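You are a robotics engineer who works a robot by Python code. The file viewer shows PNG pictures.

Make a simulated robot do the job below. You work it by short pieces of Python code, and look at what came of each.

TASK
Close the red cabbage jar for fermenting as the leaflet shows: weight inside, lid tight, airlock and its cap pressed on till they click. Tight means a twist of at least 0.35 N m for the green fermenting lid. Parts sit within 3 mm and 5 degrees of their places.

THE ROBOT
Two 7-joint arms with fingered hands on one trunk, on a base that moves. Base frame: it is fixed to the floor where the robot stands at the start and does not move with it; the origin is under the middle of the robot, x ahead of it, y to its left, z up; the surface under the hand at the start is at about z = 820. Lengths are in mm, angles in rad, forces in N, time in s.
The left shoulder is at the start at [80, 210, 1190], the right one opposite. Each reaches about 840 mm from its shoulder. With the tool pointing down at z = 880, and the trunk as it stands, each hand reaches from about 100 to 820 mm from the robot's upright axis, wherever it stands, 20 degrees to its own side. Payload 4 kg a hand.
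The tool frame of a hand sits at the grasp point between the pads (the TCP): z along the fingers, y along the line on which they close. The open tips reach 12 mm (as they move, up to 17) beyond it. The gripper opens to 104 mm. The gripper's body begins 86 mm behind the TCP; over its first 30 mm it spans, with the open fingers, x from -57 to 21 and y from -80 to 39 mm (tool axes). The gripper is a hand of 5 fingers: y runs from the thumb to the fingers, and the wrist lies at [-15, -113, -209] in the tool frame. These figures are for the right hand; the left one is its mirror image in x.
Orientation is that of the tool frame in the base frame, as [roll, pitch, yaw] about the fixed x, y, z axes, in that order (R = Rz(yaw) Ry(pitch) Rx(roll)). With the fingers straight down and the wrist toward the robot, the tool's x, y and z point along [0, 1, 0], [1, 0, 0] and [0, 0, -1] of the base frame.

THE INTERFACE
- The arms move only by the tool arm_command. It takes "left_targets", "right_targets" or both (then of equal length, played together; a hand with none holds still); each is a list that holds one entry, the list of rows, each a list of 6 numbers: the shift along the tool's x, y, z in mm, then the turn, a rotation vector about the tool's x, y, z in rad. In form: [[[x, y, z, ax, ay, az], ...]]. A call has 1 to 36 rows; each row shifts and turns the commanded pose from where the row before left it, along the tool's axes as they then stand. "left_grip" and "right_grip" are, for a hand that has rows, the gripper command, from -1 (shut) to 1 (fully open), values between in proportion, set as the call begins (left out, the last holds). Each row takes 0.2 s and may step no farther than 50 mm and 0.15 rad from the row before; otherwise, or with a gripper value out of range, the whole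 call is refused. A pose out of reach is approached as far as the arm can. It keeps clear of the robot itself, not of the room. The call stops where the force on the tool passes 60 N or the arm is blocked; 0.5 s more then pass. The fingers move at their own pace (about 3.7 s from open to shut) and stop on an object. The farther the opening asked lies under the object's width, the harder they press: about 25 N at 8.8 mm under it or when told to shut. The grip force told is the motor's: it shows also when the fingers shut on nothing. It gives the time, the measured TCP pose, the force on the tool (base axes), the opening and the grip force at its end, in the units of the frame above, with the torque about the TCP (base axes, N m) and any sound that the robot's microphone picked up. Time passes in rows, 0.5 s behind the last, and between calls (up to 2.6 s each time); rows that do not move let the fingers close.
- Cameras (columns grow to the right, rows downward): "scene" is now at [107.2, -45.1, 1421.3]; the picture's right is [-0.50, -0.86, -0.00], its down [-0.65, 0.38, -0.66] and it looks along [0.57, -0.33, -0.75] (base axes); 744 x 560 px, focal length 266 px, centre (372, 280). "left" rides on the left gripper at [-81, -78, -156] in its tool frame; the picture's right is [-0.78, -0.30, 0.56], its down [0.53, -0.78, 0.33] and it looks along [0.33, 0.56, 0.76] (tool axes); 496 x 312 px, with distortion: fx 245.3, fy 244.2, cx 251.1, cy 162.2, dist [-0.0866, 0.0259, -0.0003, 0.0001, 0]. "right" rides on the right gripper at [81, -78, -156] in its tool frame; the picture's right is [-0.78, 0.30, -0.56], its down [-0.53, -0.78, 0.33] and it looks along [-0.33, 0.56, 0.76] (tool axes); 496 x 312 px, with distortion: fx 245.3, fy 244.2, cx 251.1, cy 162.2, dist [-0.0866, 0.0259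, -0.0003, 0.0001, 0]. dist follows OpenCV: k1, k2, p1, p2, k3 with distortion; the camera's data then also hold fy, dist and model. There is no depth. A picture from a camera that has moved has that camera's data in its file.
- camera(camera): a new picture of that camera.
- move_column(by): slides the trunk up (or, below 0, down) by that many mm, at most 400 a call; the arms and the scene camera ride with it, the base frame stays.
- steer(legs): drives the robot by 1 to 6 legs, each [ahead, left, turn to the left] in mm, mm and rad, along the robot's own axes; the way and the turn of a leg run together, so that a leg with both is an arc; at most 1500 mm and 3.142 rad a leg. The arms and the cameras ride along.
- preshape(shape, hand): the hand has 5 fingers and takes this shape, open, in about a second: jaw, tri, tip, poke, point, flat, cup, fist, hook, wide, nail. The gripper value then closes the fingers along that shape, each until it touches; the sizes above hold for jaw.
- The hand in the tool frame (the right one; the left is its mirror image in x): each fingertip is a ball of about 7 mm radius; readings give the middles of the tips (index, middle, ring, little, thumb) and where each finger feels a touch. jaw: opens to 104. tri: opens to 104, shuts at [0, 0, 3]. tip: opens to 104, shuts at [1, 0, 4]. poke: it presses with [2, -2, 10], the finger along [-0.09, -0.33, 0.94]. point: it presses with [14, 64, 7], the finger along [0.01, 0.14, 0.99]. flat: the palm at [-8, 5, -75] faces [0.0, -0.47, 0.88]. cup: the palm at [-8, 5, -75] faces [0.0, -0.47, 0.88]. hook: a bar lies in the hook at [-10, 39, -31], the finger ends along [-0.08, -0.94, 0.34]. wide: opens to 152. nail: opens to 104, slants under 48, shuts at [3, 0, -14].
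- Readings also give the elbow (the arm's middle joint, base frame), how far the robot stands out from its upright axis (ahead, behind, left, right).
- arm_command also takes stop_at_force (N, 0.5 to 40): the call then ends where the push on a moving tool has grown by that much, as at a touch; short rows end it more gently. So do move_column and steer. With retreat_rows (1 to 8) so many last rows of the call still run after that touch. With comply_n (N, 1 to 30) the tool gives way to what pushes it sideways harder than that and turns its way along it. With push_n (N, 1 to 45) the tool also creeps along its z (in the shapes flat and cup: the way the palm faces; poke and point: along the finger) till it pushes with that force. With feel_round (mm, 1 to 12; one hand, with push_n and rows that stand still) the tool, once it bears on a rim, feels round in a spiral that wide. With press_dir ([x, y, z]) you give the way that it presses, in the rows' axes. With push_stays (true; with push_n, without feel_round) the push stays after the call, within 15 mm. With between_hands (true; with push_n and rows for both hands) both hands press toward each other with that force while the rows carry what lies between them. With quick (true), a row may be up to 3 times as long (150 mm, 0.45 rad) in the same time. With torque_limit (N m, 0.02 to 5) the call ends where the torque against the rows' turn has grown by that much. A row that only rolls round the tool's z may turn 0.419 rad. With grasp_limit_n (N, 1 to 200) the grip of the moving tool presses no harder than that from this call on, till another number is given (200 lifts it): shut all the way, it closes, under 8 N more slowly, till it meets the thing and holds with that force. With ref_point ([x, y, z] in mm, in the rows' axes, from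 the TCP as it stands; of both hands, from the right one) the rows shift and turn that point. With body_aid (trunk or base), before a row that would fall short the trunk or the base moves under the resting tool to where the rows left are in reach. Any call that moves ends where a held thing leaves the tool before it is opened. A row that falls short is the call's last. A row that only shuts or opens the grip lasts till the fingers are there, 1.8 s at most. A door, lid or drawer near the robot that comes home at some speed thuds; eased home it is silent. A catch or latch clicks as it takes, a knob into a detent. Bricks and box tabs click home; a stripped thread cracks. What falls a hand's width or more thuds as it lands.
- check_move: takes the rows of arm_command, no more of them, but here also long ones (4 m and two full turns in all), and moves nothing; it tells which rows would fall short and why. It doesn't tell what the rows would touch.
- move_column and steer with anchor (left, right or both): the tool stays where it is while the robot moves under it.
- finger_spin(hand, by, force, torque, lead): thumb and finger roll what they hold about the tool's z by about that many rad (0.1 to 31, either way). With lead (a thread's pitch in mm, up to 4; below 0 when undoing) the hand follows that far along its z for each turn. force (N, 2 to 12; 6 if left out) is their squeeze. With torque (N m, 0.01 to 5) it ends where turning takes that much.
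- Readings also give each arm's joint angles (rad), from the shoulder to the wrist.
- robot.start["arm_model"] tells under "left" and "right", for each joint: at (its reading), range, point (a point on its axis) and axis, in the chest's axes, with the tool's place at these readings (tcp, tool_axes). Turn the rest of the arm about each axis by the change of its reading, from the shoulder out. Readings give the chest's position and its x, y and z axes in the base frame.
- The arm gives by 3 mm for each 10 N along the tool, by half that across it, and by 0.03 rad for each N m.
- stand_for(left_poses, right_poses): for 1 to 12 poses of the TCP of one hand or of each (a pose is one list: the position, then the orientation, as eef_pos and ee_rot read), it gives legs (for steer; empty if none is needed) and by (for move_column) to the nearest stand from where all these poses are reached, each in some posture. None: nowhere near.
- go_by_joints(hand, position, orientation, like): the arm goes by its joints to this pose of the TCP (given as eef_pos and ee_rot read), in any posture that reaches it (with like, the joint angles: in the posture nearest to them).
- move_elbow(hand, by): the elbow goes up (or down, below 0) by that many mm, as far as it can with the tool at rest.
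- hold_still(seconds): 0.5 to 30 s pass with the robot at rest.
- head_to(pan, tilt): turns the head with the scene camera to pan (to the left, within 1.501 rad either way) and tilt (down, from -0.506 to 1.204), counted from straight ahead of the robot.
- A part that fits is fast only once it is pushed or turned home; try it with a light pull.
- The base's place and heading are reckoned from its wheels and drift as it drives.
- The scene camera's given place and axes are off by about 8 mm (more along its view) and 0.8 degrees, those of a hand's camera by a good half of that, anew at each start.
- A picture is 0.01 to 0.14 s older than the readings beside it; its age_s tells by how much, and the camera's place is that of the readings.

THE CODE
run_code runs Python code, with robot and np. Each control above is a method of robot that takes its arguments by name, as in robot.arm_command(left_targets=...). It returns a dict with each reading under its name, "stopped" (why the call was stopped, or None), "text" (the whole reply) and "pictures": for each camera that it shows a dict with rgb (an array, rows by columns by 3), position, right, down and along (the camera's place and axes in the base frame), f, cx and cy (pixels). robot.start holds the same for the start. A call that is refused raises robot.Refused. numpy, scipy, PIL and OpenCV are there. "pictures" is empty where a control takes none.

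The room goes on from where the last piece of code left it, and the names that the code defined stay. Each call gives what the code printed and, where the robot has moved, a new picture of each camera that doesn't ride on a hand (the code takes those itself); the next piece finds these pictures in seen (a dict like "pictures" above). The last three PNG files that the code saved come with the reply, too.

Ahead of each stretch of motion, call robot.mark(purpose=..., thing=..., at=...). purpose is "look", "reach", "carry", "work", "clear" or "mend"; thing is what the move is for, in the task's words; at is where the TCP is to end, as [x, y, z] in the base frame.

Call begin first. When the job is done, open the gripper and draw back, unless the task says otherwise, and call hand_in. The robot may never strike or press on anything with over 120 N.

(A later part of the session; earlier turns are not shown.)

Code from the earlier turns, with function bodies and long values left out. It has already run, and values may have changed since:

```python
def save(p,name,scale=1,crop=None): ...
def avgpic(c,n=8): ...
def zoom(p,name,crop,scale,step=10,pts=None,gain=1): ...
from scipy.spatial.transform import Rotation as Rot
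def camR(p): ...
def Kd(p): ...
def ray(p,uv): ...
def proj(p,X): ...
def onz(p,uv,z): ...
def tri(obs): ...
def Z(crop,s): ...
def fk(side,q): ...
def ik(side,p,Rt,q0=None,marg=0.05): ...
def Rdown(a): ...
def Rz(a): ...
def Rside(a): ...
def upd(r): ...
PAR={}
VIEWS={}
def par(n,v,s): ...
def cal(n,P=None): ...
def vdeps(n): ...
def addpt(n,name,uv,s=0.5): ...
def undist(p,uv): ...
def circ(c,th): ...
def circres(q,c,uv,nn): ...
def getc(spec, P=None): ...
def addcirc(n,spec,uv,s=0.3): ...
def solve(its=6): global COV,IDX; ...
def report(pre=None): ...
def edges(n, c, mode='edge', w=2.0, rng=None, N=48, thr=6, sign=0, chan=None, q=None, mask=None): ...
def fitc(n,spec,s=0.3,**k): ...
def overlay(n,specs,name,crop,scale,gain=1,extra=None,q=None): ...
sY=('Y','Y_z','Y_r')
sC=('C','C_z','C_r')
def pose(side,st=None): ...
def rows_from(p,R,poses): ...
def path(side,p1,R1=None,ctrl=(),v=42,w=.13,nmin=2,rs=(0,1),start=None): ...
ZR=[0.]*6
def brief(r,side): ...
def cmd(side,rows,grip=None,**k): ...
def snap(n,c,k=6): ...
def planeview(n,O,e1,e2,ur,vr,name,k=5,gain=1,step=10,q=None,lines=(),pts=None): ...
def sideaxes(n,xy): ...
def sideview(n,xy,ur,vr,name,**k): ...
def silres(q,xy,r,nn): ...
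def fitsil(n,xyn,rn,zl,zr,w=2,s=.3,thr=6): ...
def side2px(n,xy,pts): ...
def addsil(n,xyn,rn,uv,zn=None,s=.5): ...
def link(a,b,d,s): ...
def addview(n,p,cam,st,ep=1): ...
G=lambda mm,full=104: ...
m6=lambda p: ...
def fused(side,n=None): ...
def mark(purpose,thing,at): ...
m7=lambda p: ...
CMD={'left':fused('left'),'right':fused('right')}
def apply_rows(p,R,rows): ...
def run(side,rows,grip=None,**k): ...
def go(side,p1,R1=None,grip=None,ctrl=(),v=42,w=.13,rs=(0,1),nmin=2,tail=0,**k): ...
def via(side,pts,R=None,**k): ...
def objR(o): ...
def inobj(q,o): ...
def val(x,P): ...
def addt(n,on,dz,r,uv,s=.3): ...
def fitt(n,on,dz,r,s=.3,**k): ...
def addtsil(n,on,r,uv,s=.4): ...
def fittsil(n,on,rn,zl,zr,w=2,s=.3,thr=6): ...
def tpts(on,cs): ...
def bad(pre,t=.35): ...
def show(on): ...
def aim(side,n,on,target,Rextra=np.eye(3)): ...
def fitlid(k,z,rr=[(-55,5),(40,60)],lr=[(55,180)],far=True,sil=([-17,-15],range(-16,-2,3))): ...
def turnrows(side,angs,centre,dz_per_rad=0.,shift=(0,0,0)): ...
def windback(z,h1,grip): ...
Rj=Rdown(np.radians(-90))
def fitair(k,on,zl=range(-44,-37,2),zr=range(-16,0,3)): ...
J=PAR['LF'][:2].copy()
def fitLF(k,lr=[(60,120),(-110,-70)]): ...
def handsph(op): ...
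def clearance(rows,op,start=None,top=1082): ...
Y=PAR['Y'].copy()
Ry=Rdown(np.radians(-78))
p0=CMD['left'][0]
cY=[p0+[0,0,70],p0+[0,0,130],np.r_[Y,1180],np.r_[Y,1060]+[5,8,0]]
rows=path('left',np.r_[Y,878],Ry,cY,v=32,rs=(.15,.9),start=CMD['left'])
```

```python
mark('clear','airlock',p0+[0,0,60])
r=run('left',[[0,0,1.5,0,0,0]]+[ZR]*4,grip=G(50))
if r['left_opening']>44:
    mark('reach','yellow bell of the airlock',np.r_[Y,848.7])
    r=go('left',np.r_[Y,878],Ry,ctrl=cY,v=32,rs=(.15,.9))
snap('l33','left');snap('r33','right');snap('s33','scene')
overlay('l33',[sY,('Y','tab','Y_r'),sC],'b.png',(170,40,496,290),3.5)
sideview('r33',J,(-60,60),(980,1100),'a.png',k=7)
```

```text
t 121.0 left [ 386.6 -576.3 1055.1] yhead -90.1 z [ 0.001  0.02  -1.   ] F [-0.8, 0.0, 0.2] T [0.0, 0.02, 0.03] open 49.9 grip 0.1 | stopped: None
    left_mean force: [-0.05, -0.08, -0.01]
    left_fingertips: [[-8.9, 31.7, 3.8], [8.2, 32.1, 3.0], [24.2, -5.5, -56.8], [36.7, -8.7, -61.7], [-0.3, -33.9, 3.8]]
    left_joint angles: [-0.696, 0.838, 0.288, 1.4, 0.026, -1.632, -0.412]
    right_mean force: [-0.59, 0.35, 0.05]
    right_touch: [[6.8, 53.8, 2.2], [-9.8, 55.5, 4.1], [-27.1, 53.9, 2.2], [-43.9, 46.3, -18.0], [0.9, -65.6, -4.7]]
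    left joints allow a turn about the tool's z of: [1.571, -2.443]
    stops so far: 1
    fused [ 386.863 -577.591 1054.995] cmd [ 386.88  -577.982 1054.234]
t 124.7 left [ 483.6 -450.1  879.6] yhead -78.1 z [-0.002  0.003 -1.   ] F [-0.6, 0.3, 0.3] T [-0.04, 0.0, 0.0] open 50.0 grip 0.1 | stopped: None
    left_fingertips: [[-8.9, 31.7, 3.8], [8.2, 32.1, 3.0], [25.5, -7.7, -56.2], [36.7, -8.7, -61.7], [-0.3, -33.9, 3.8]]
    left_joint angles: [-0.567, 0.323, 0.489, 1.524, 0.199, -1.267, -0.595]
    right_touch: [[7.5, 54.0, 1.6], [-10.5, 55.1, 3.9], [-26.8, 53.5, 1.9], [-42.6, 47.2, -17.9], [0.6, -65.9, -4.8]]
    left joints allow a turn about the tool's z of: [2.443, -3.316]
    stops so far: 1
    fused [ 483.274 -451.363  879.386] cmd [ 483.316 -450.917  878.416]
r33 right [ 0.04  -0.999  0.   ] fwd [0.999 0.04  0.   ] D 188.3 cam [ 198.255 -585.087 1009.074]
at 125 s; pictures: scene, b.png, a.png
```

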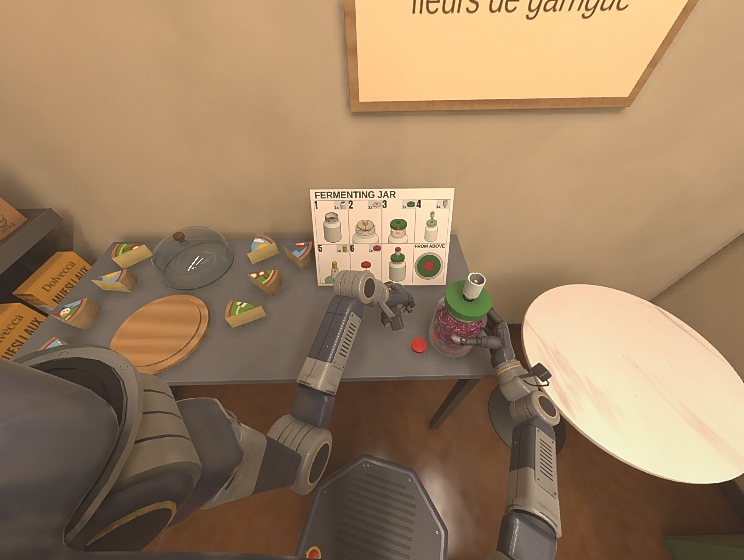

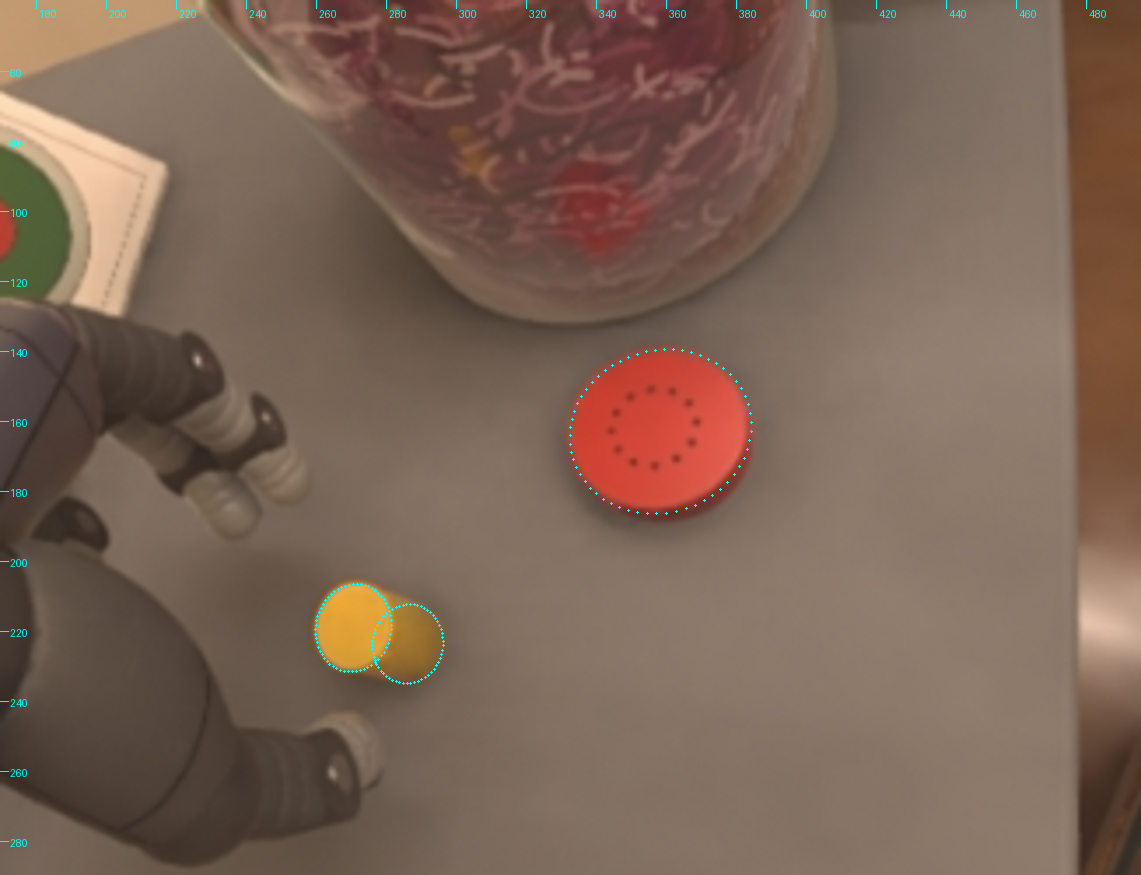

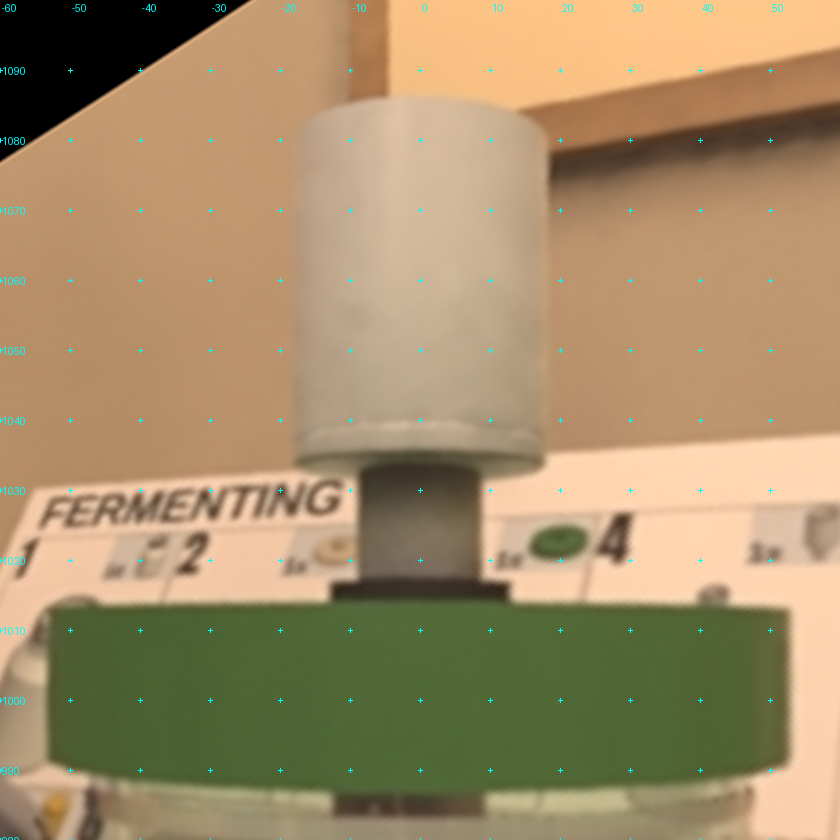

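```python
rd=[1,-.5,-.5]
fitc('l33',sY,w=2,sign=1);fitc('l33',('Y','tab','Y_r'),w=2,rng=[(-70,70)],chan=[1,0,-1],sign=1);fitc('l33',sC,w=2,chan=[1,0,0],sign=1);fitc('l33',('C','tab','C_r'),w=2,rng=[(-50,50)],chan=[0,1,1],sign=-1)
solve(4);report(('tab','Y','C'));bad('33')
Y=PAR['Y'].copy()
r=go('left',np.r_[Y,848.3],Ry,v=12,grip=G(36))
snap('l34','left');p,R=fused('left')
if np.linalg.norm(p[:2]-Y)<2.2:
    r=run('left',[ZR],grip=-1,grasp_limit_n=8)
snap('l35','left')
overlay('l35',[sY,('Y','tab','Y_r')],'b.png',(200,160,320,260),8)
```

```text
tab [819.0] +- [0.6]
Y [483.3, -451.0] +- [0.4, 0.4]
Y_z [849.2] +- [0.6]
Y_r [10.9] +- [0.1]
C [401.6, -481.4] +- [0.4, 0.4]
C_z [830.5] +- [0.7]
C_r [21.0] +- [0.1]
[]
t 126.5 left [ 486.3 -453.2  849. ] yhead -78.1 z [-0.002  0.003 -1.   ] F [-0.8, 0.1, -0.3] T [0.0, 0.01, -0.03] open 37.2 grip 0.0 | stopped: None
    left_fingertips: [[-9.3, 25.2, 3.8], [7.3, 24.9, 3.8], [24.8, -7.6, -54.9], [35.7, -8.0, -62.0], [-0.4, -26.6, 2.9]]
    left_joint angles: [-0.564, 0.297, 0.485, 1.445, 0.22, -1.169, -0.62]
    right_touch: [[7.5, 53.5, 2.4], [-10.3, 55.1, 4.7], [-26.6, 54.4, 1.6], [-42.6, 46.8, -18.4], [0.6, -65.0, -4.7]]
    left joints allow a turn about the tool's z of: [2.094, -2.967]
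    stops so far: 1
    fused [ 484.608 -452.383  849.61 ] cmd [ 483.708 -451.402  848.693]
t 128.4 left [ 486.3 -453.3  849.2] yhead -78.1 z [-0.002  0.003 -1.   ] F [-0.7, 1.7, 1.2] T [-0.02, 0.02, 0.01] open 15.6 grip 6.7 | stopped: None
    left_mean force: [-0.01, -0.03, 0.25]
    left_fingertips: [[-8.9, 11.5, 3.4], [9.0, 13.5, 4.0], [26.0, -6.7, -60.2], [35.0, -6.6, -66.2], [1.1, -17.2, 3.0]]
    left_touch: [[-5.6, 8.9, 3.6], [5.8, 7.3, 2.9], -, -, [-0.1, -11.9, 2.9]]
    left_joint angles: [-0.564, 0.297, 0.485, 1.447, 0.22, -1.169, -0.62]
    right_mean force: [-0.61, -0.84, -0.01]
    right_touch: [[7.4, 53.8, 2.3], [-9.7, 55.2, 4.3], [-27.4, 54.5, 1.4], [-42.5, 46.6, -17.8], [1.2, -66.3, -5.0]]
    left joints allow a turn about the tool's z of: [2.094, -2.967]
    stops so far: 1
    fused [ 484.606 -452.443  849.82 ] cmd [ 483.977 -451.714  849.031]
at 128 s; pictures: scene, b.png
```

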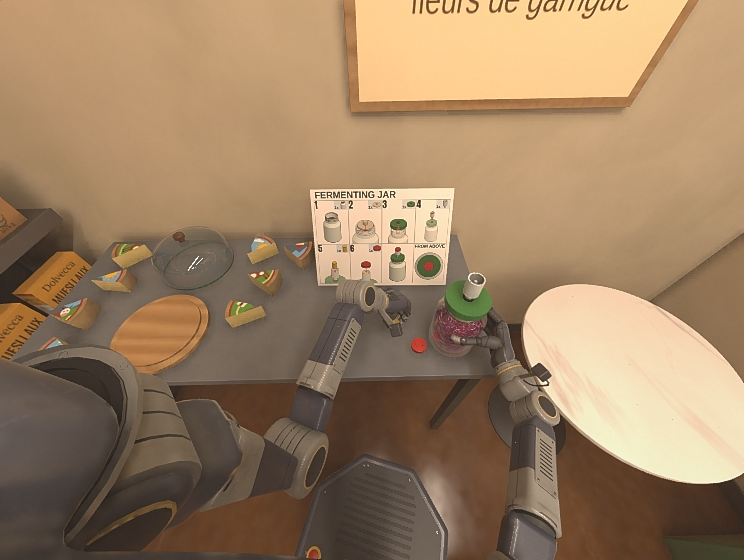

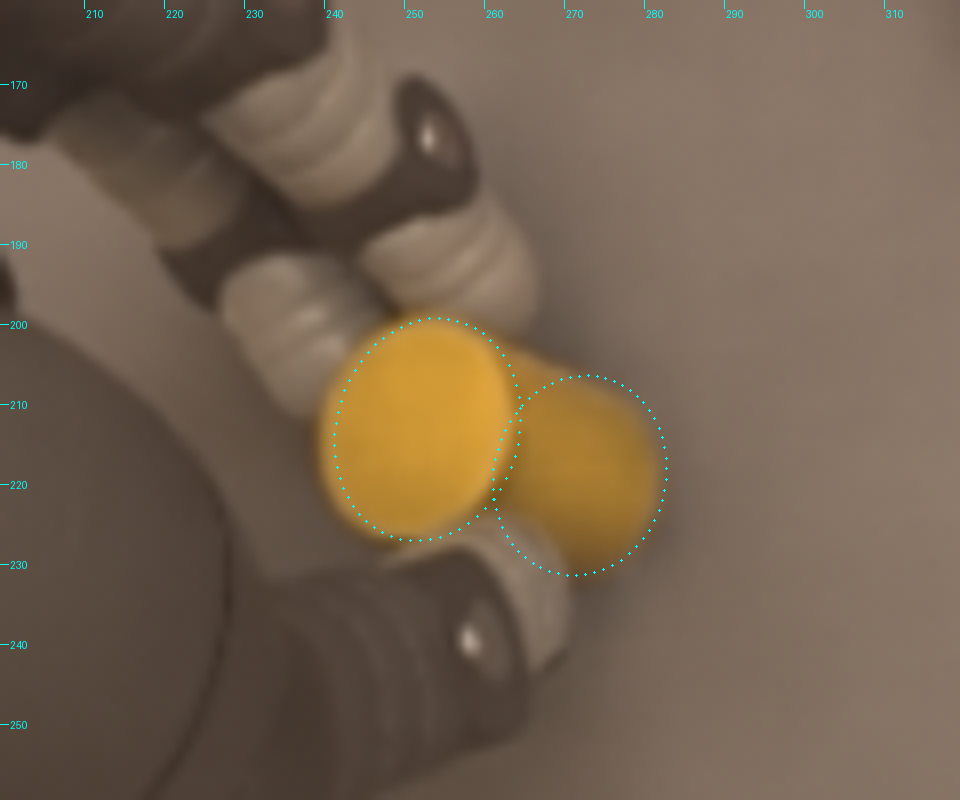

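```python
p0=CMD['left'][0];tg=np.r_[J+[0,-1],1120]
cB=[p0+[3,6,200],np.r_[Y,1190],np.r_[J,1175]+[8,8,0]]
print(clearance(path('left',tg,Rj,cB,v=32,start=CMD['left']),18)[-7:])
mark('carry','yellow bell of the airlock',np.r_[J,1091])
r=go('left',tg,Rj,ctrl=cB,v=32)
snap('l36','left');snap('r36','right');snap('s36','scene')
p,R=fused('left')
overlay('l36',[np.r_[J,1078,18.1],np.r_[J,1013,51]],'b.png',(200,160,330,270),8)
sideview('r36',J,(-45,45),(1020,1130),'a.png',k=9)
```

```text
[[ 461. -481. 1115.  157.  102.   81.  190.]
 [ 449. -497. 1137.  175.  115.   73.  203.]
 [ 433. -518. 1151.  188.  125.   66.  210.]
 [ 415. -542. 1153.  190.  127.   59.  209.]
 [ 397. -565. 1144.  181.  118.   49.  190.]
 [ 389. -576. 1129.  166.  103.   34.  175.]
 [ 386. -579. 1120.  157.   94.   25.  166.]]
t 132.6 left [ 386.6 -575.5 1119.7] yhead -90.0 z [ 0.    -0.008 -1.   ] F [-0.7, 0.6, -1.0] T [-0.06, 0.03, 0.03] open 13.7 grip 8.3 | stopped: None
    left_fingertips: [[-8.9, 11.5, 3.4], [8.9, 12.9, 3.1], [25.1, -3.8, -64.4], [37.1, -4.8, -70.4], [-0.1, -16.8, 3.1]]
    left_touch: [[-6.1, 8.0, 3.8], [5.9, 8.2, 3.1], -, -, [-0.9, -11.8, 3.2]]
    left_joint angles: [-0.679, 0.967, 0.26, 1.431, 0.023, -1.765, -0.384]
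    right_touch: [[6.6, 53.9, 1.5], [-10.8, 54.7, 4.0], [-27.0, 53.5, 2.5], [-42.8, 47.4, -18.5], [0.8, -65.2, -5.6]]
    left joints allow a turn about the tool's z of: [1.745, -2.269]
    stops so far: 1
    fused [ 385.233 -575.836 1118.593] cmd [ 386.056 -577.784 1119.578]
r36 right [ 0.041 -0.999  0.   ] fwd [0.999 0.041 0.   ] D 188.4 cam [ 198.143 -585.254 1008.869]
at 133 s; pictures: scene, b.png, a.png
```

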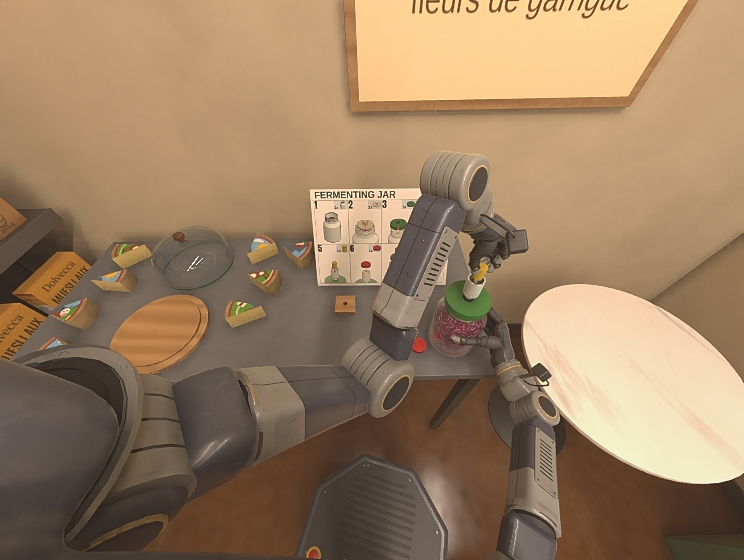

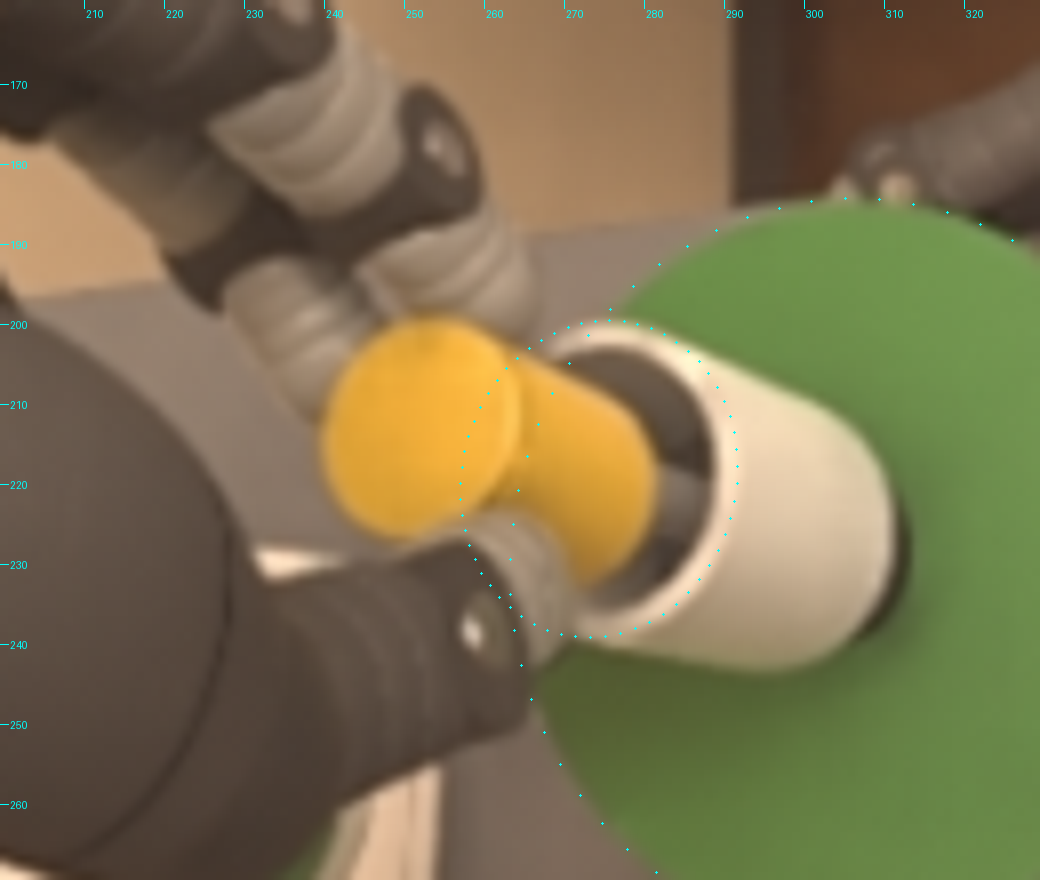

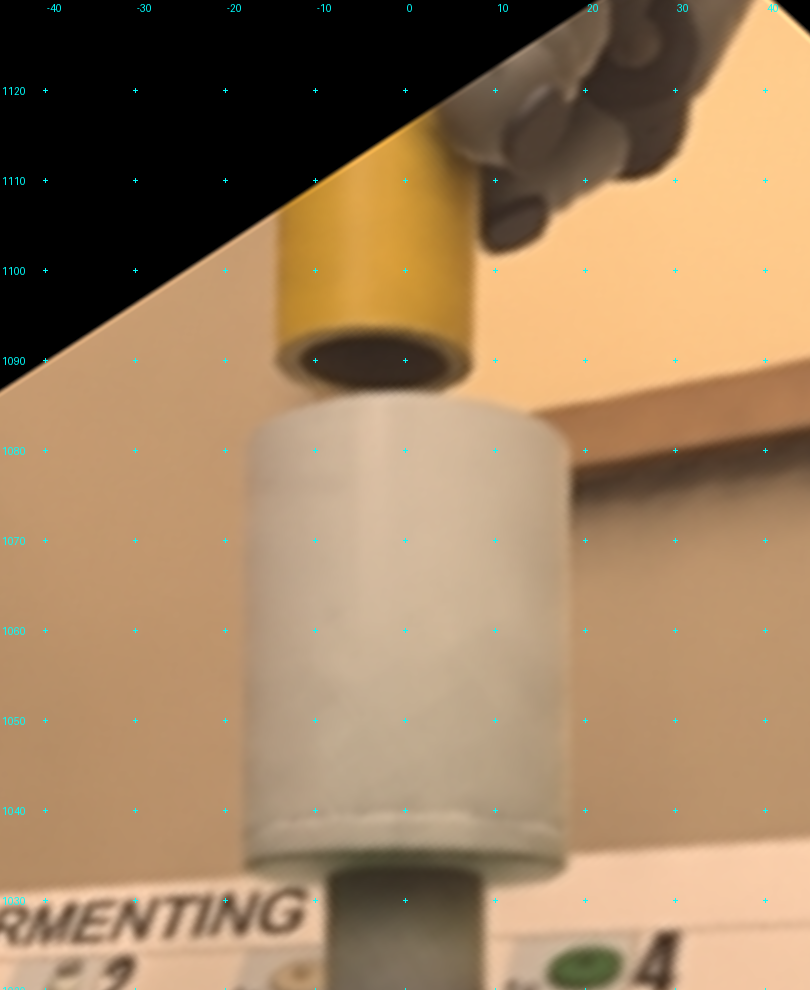

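```python
par('AF',[*J,1078,0,0],[2,2,2,.015,.015]);par('Y_ri',[8.2],.5);yl=[1,0,-1]
def fitAF(k,lr=[(-80,80)],rtop=True):
    for it in range(2):
        fittsil('r'+k,'AF','A_ro',range(-42,-6,4),range(-42,-6,4),w=2);fittsil('r'+k,'AF','A_rc',[-59,-57,-55,-53,-51],[-59,-57,-55,-53,-51],w=2)
        fitt('r'+k,'AF','A_h','A_ro',w=2,rng=[(90,140),(220,270)],thr=5)
        if rtop: fitt('r'+k,'AF',0,'A_ro',w=2,rng=[(-70,-30),(20,70)],thr=5)
        if lr: fitt('l'+k,'AF',0,'A_ri',w=2,sign=-1,rng=lr,thr=8)
        fitt('l'+k,'AF','A_h','A_ro',w=2,rng=[(-75,75)]);fittsil('l'+k,'AF','A_ro',range(-42,-14,4),range(-42,-20,4),w=2,thr=25)
        solve(3)
    show('AF')
def fitbell(k,bottom=True):
    p,R=fused('left','l'+k);on='Y'+k;par(on,[*(p+R@[0,-1.5,0]),0,0],[3,3,1,.05,.05])
    for it in range(3):
        w=3 if it==0 else 1.5
        fitt('l'+k,on,0,'Y_r',chan=yl,sign=1,rng=[(80,280)],w=w)
        if bottom:
            fitt('l'+k,on,-30,'Y_r',chan=yl,sign=1,rng=[(-60,80)],w=w)
            fitt('r'+k,on,-30,'Y_ri',sign=-1,w=w,N=24)
        zz=range(-28,-14,2) if bottom else range(-8,-1,2)
        fittsil('r'+k,on,'Y_r',zz,zz,w=w)
        solve(3)
    show(on);bad(k);print('TCP',p,'bottom',PAR[on][:3]+objR(PAR[on])@[0,0,-30])
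fitLF('36');fitAF('36');fitbell('36');show('AF');show('LF')
overlay('l36',[],'b.png',(200,160,330,270),8,extra=np.vstack([tpts('Y36',[(0,'Y_r'),(-30,'Y_r')]),tpts('AF',[(0,'A_ri'),('A_h','A_ro')])]))
```

```text
AF [ 386.4 -577.7 1078.6] tilt deg [ 0.2  -0.07] +- [0.361 0.34  0.492 0.002 0.004]
Y36 [ 384.7 -575.  1119. ] tilt deg [ 1.89 -1.57] +- [0.393 0.373 0.441 0.007 0.008]
[(('r36', 'AF', 0, 'A_ro'), 0.41), (('r36', 'Y36', -30, 'Y_ri'), 0.58)]
TCP [ 385.234 -575.838 1118.594] bottom [ 385.573 -574.051 1089.039]
AF [ 386.5 -577.7 1078.5] tilt deg [0.11 0.14] +- [0.357 0.338 0.444 0.002 0.004]
LF [ 386.5 -577.5 1012.4] tilt deg [ 0.06 -0.12] +- [0.33  0.326 0.467 0.001 0.002]
at 133 s; pictures: b.png
```

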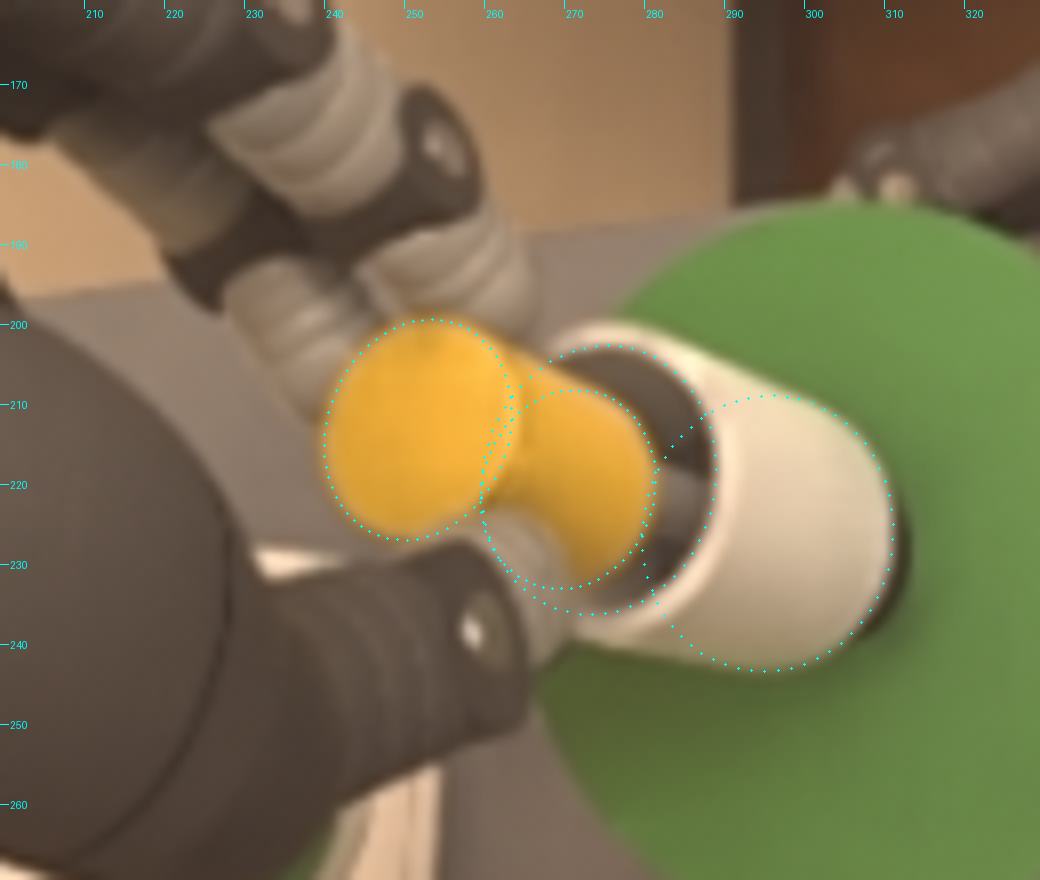

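```python
J=PAR['AF'][:2].copy()
pt,Rt=aim('left','l36','Y36',np.r_[J,1095]);print(pt)
pf,Rf=fused('left');CMD['left']=(.5*pf+.5*CMD['left'][0],Rot.from_matrix([Rf,CMD['left'][1]]).mean().as_matrix())
r=go('left',pt,Rt,ctrl=[pt+[0,0,19]],v=8,w=.03,rs=(0,.5),stop_at_force=3)
snap('l37','left');snap('r37','right')
fitLF('37');fitAF('37',lr=[(-45,50)]);fitbell('37',bottom=False)
overlay('l37',[],'b.png',(200,160,330,270),8,extra=np.vstack([tpts('Y37',[(0,'Y_r')]),tpts('AF',[(0,'A_ri'),('A_h','A_ro')])]))
sideview('r37',J,(-45,45),(1030,1120),'a.png',k=9)
```

```text
[ 387.007 -578.47  1094.597]
t 134.3 left [ 386.9 -577.8 1095.3] yhead -89.9 z [-0.027 -0.035 -0.999] F [0.2, -0.6, 0.4] T [0.01, 0.01, 0.0] open 13.1 grip 8.2 | stopped: None
    left_fingertips: [[-8.9, 11.5, 3.4], [9.2, 12.4, 4.6], [25.1, -3.8, -64.4], [37.1, -4.8, -70.4], [-0.1, -16.8, 3.1]]
    left_touch: [[-6.2, 8.0, 4.4], [5.8, 7.8, 4.1], -, -, [-1.0, -11.9, 3.4]]
    left_joint angles: [-0.695, 0.897, 0.309, 1.442, 0.047, -1.691, -0.407]
    right_touch: [[7.2, 53.7, 1.4], [-10.1, 54.6, 3.9], [-26.6, 53.7, 2.0], [-43.1, 46.9, -17.8], [1.0, -66.8, -4.5]]
    left joints allow a turn about the tool's z of: [1.745, -2.443]
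    stops so far: 1
    fused [ 386.299 -578.81  1094.471] cmd [ 386.795 -578.572 1094.559]
AF [ 386.5 -577.7 1078.6] tilt deg [0.07 0.06] +- [0.319 0.309 0.435 0.002 0.003]
Y37 [ 386.4 -578.  1093.6] tilt deg [3.37 0.49] +- [0.377 0.345 0.473 0.025 0.035]
[(('r37', 'AF', 'A_h', 'A_ro'), 0.44)]
TCP [ 386.299 -578.804 1094.468] bottom [ 386.14  -576.266 1063.689]
r37 right [ 0.041 -0.999  0.   ] fwd [0.999 0.041 0.   ] D 188.2 cam [ 198.513 -585.371 1008.72 ]
at 134 s; pictures: scene, b.png, a.png
```

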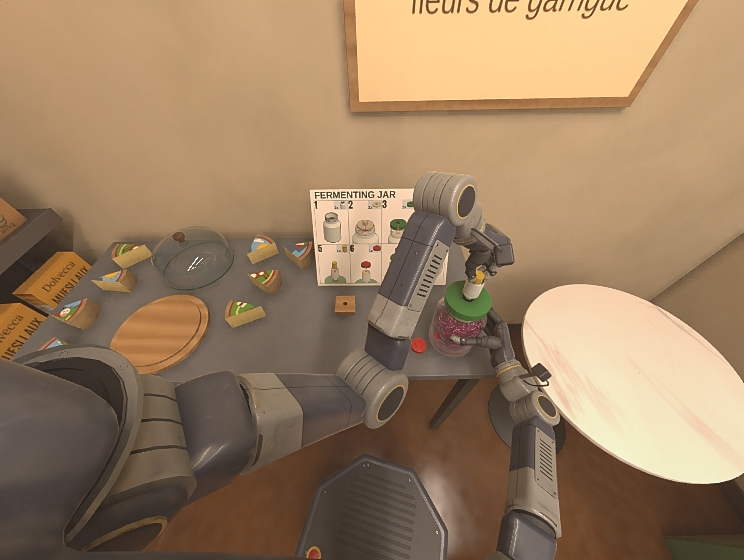

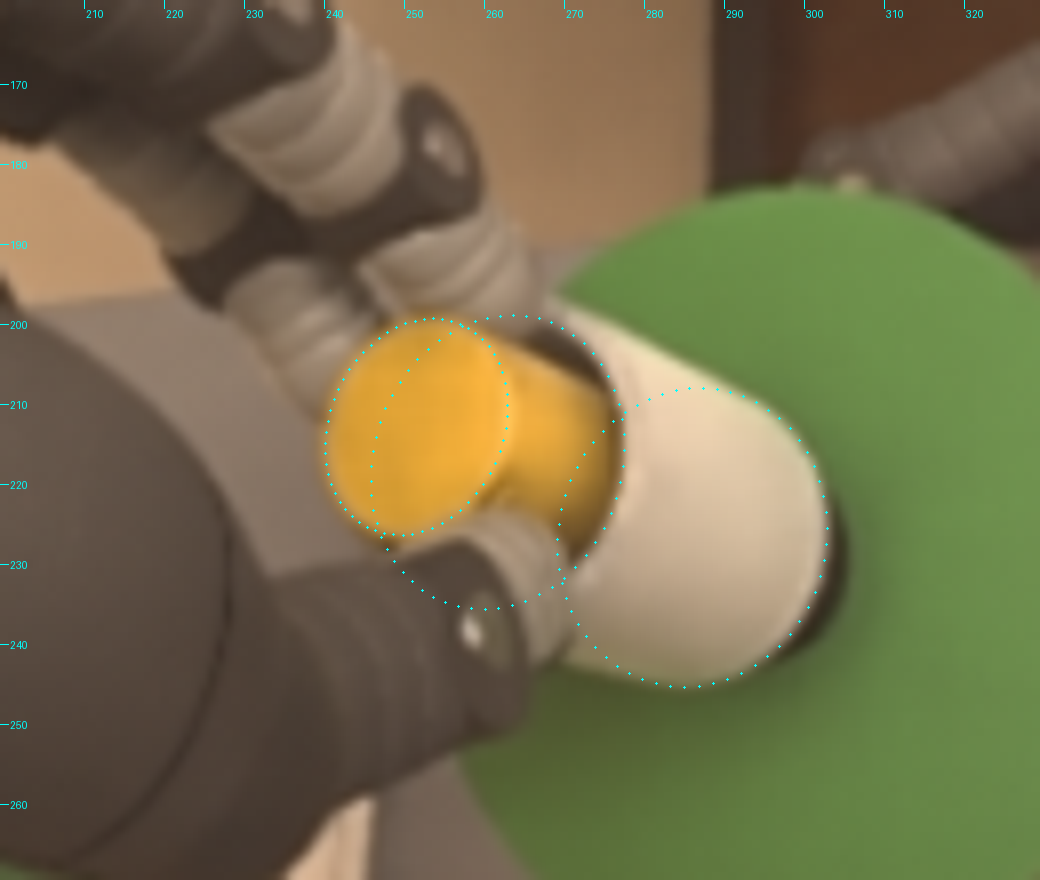

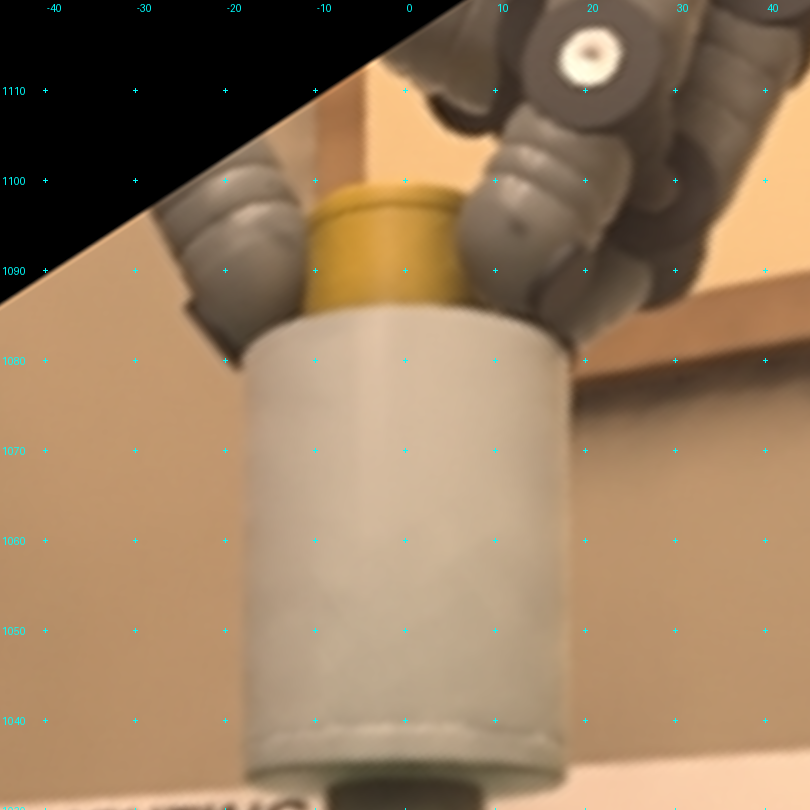

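```python
p0=CMD['left'][0]
mark('clear','yellow bell of the airlock',p0)
r=run('left',[ZR],grip=G(32))
snap('l38','left');snap('r38','right');snap('s38','scene')
fitLF('38');fitAF('38',lr=[(-45,50)])
overlay('l38',[np.r_[J,1073.5,10.9]],'b.png',(215,175,310,255),12,extra=tpts('AF',[(0,'A_ri')]))
sideview('r38',J,(-45,45),(1030,1120),'a.png',k=7)
```

```text
t 135.8 left [ 387.  -577.8 1095.6] yhead -89.9 z [-0.027 -0.035 -0.999] F [0.3, -0.3, 0.8] T [0.01, 0.03, 0.0] open 30.2 grip 0.1 | stopped: None
    left_mean force: [-0.02, -0.05, -0.09]
    left_fingertips: [[-8.5, 22.8, 4.6], [8.4, 22.3, 3.7], [25.2, -7.0, -56.4], [37.2, -8.3, -63.9], [0.2, -23.9, 3.2]]
    left_joint angles: [-0.693, 0.899, 0.309, 1.442, 0.047, -1.691, -0.407]
    right_mean force: [-0.19, -0.19, 0.37]
    right_touch: [[6.9, 53.8, 1.8], [-9.9, 54.9, 4.1], [-28.1, 54.9, 2.2], [-42.7, 47.3, -17.6], [1.1, -66.3, -4.8]]
    left joints allow a turn about the tool's z of: [1.745, -2.443]
    stops so far: 1
    fused [ 386.436 -578.81  1094.789] cmd [ 386.687 -578.644 1094.628]
AF [ 386.4 -577.8 1078.8] tilt deg [ 0.12 -0.05] +- [0.297 0.291 0.399 0.001 0.003]
r38 right [ 0.042 -0.999  0.   ] fwd [0.999 0.042 0.   ] D 188.3 cam [ 198.412 -585.48  1008.787]
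at 136 s; pictures: scene, b.png, a.png
```

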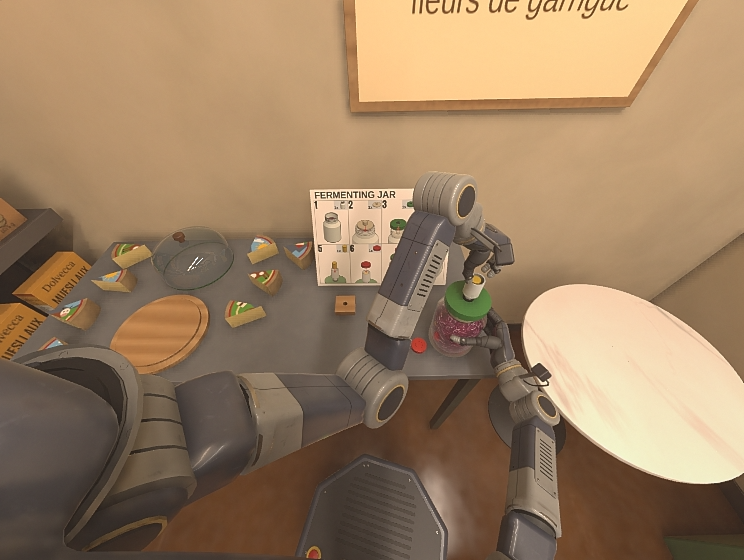

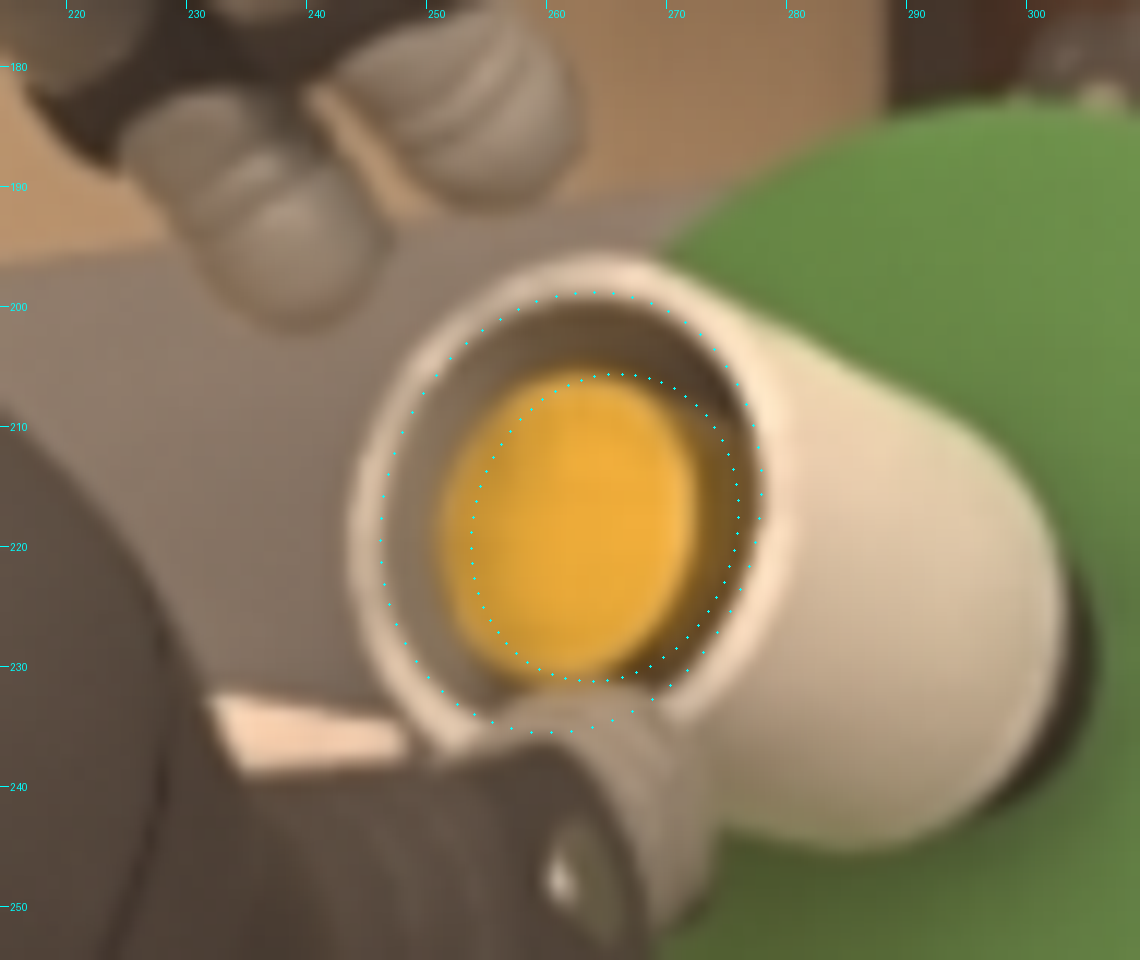

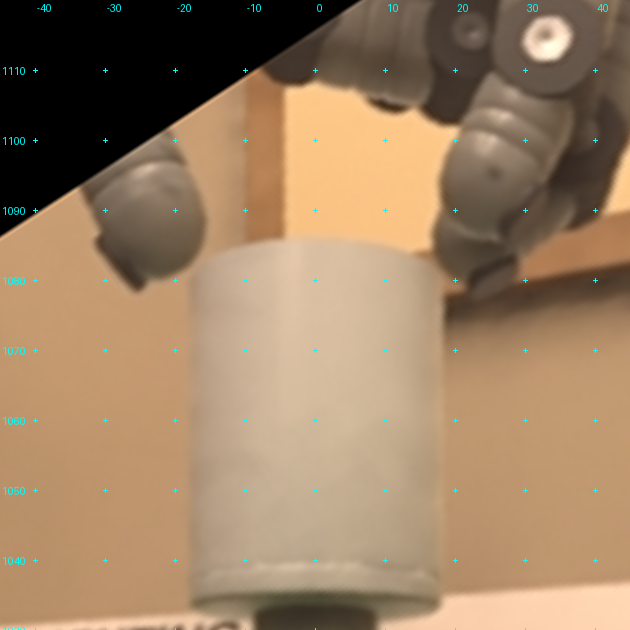

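```python
BL,BR,TR=PAR['p_leafBL'],PAR['p_leafBR'],PAR['p_leafTR'];e1=(BR-BL)/np.linalg.norm(BR-BL);e2=TR-BR;e2-=e1*(e2@e1);e2/=np.linalg.norm(e2)
planeview('l27',BL,e1,e2,(115,195),(0,90),'a.png',k=11,step=5)
planeview('l12',BL,e1,e2,(15,95),(0,100),'b.png',k=10,step=5)
overlay('s38',[np.r_[J,1073.8,10.9]],'c.png',(455,265,500,310),20,extra=tpts('AF',[(0,'A_rm')]))
```

```text
at 136 s; pictures: a.png, b.png, c.png
```

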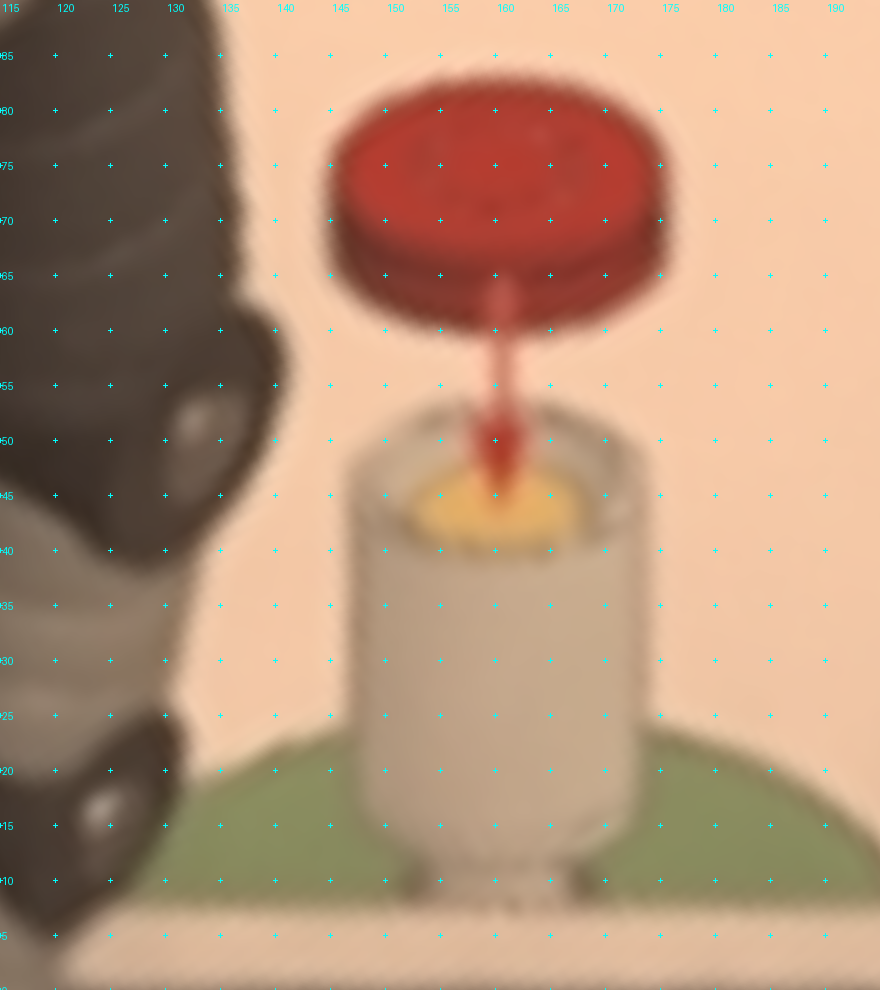

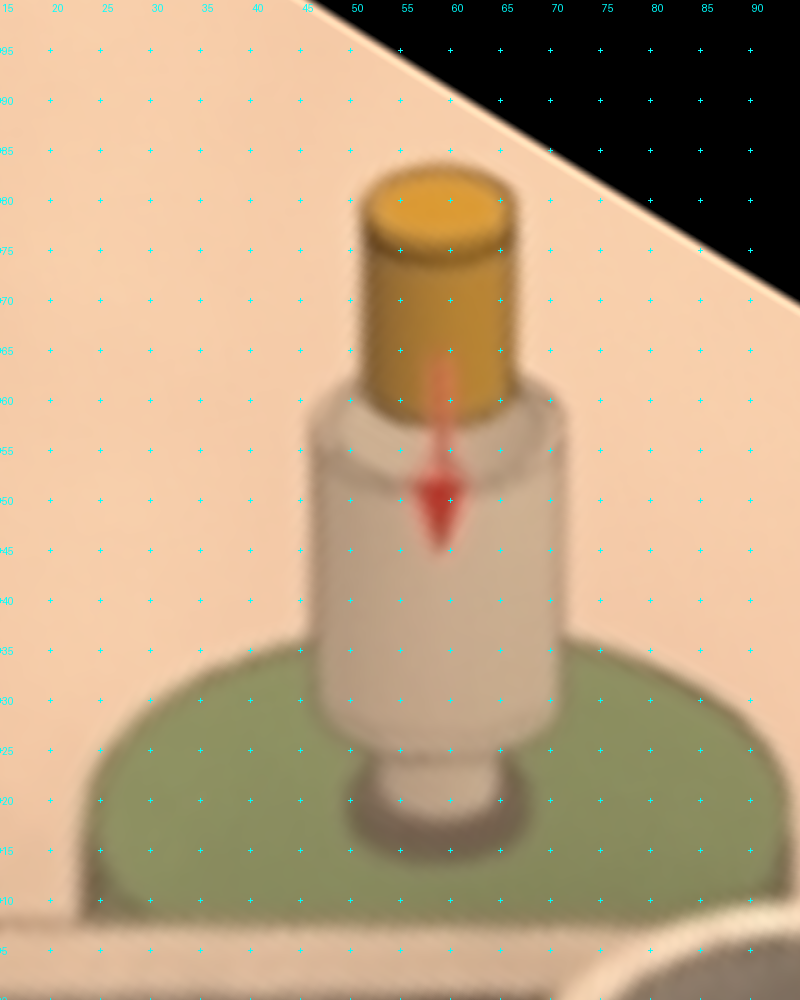

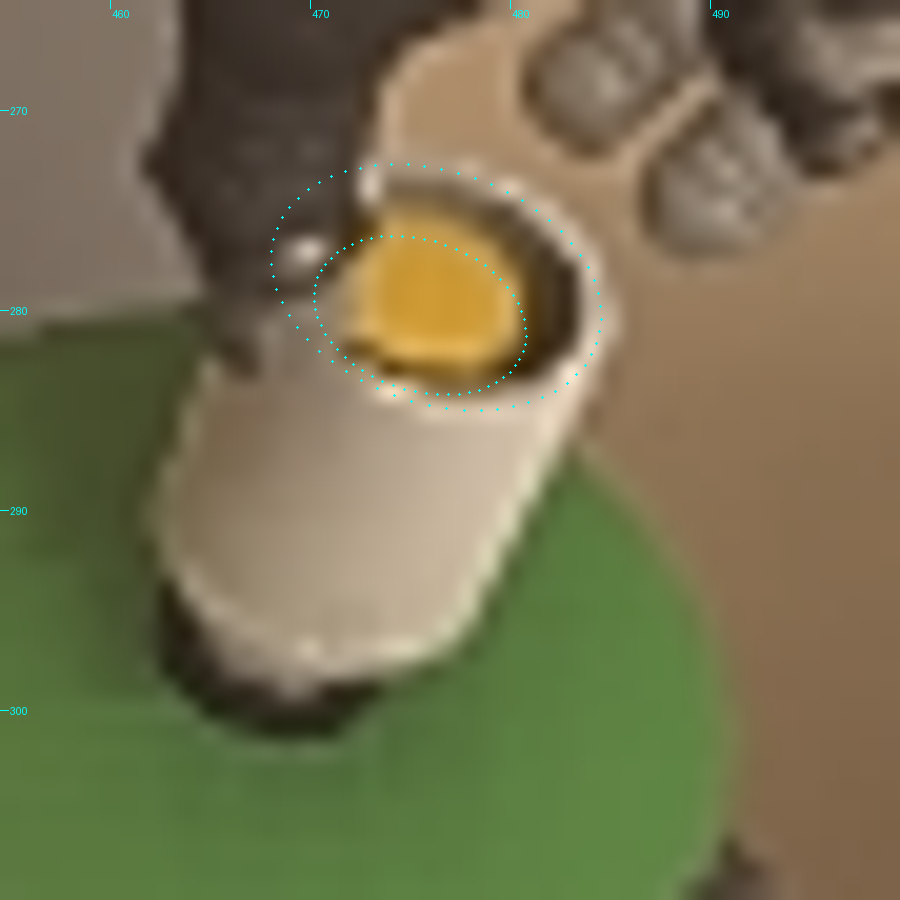

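```python
snap('l39','left',16);snap('s39','scene',16);snap('r39','right')
fitLF('39');fitAF('39',lr=[(-45,215)])
print(np.abs(VIEWS['l39']['p']['rgb'][200:235,245:280].astype(float)-VIEWS['l38']['p']['rgb'][200:235,245:280]).max())
par('YF',[J[0]+2,J[1]-2,1074.3,0,0],[4,4,.3,.2,.2])
for it in range(3):
    print(fitt('l39','YF',0,'Y_r',chan=yl,sign=1,rng=[(-55,240)],w=2,s=.15));solve(3)
show('YF');show('AF');bad('39',.1)
overlay('l39',[],'b.png',(235,185,295,245),16,extra=np.vstack([tpts('YF',[(0,'Y_r')]),tpts('AF',[(0,'A_ri')])]),gain=1.3)
```

```text
AF [ 386.4 -577.9 1078.8] tilt deg [ 0.12 -0.07] +- [0.283 0.279 0.396 0.001 0.002]
5.0
40
40
40
YF [ 388.9 -578.8 1074.3] tilt deg [1.07 3.48] +- [0.352 0.366 0.296 0.014 0.014]
AF [ 386.4 -577.9 1078.8] tilt deg [ 0.12 -0.07] +- [0.282 0.279 0.387 0.001 0.002]
[(('r39', 'LF', 'sil', 'Lid_r'), 0.14), (('r39', 'LF', 0, 'Lid_r'), 0.11), (('l39', 'LF', 0, 'Lid_r'), 0.18), (('l39', 'LF', 'L_h', 'Lid_r'), 0.23), (('r39', 'AF', 'sil', 'A_ro'), 0.25), (('r39', 'AF', 'sil', 'A_rc'), 0.1), (('r39', 'AF', 'A_h', 'A_ro'), 0.45), (('r39', 'AF', 0, 'A_ro'), 0.54), (('l39', 'AF', 0, 'A_ri'), 0.18), (('l39', 'AF', 'A_h', 'A_ro'), 0.1), (('l39', 'AF', 'sil', 'A_ro'), 0.11), (('l39', 'YF', 0, 'Y_r'), 0.12)]
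at 136 s; pictures: b.png
```

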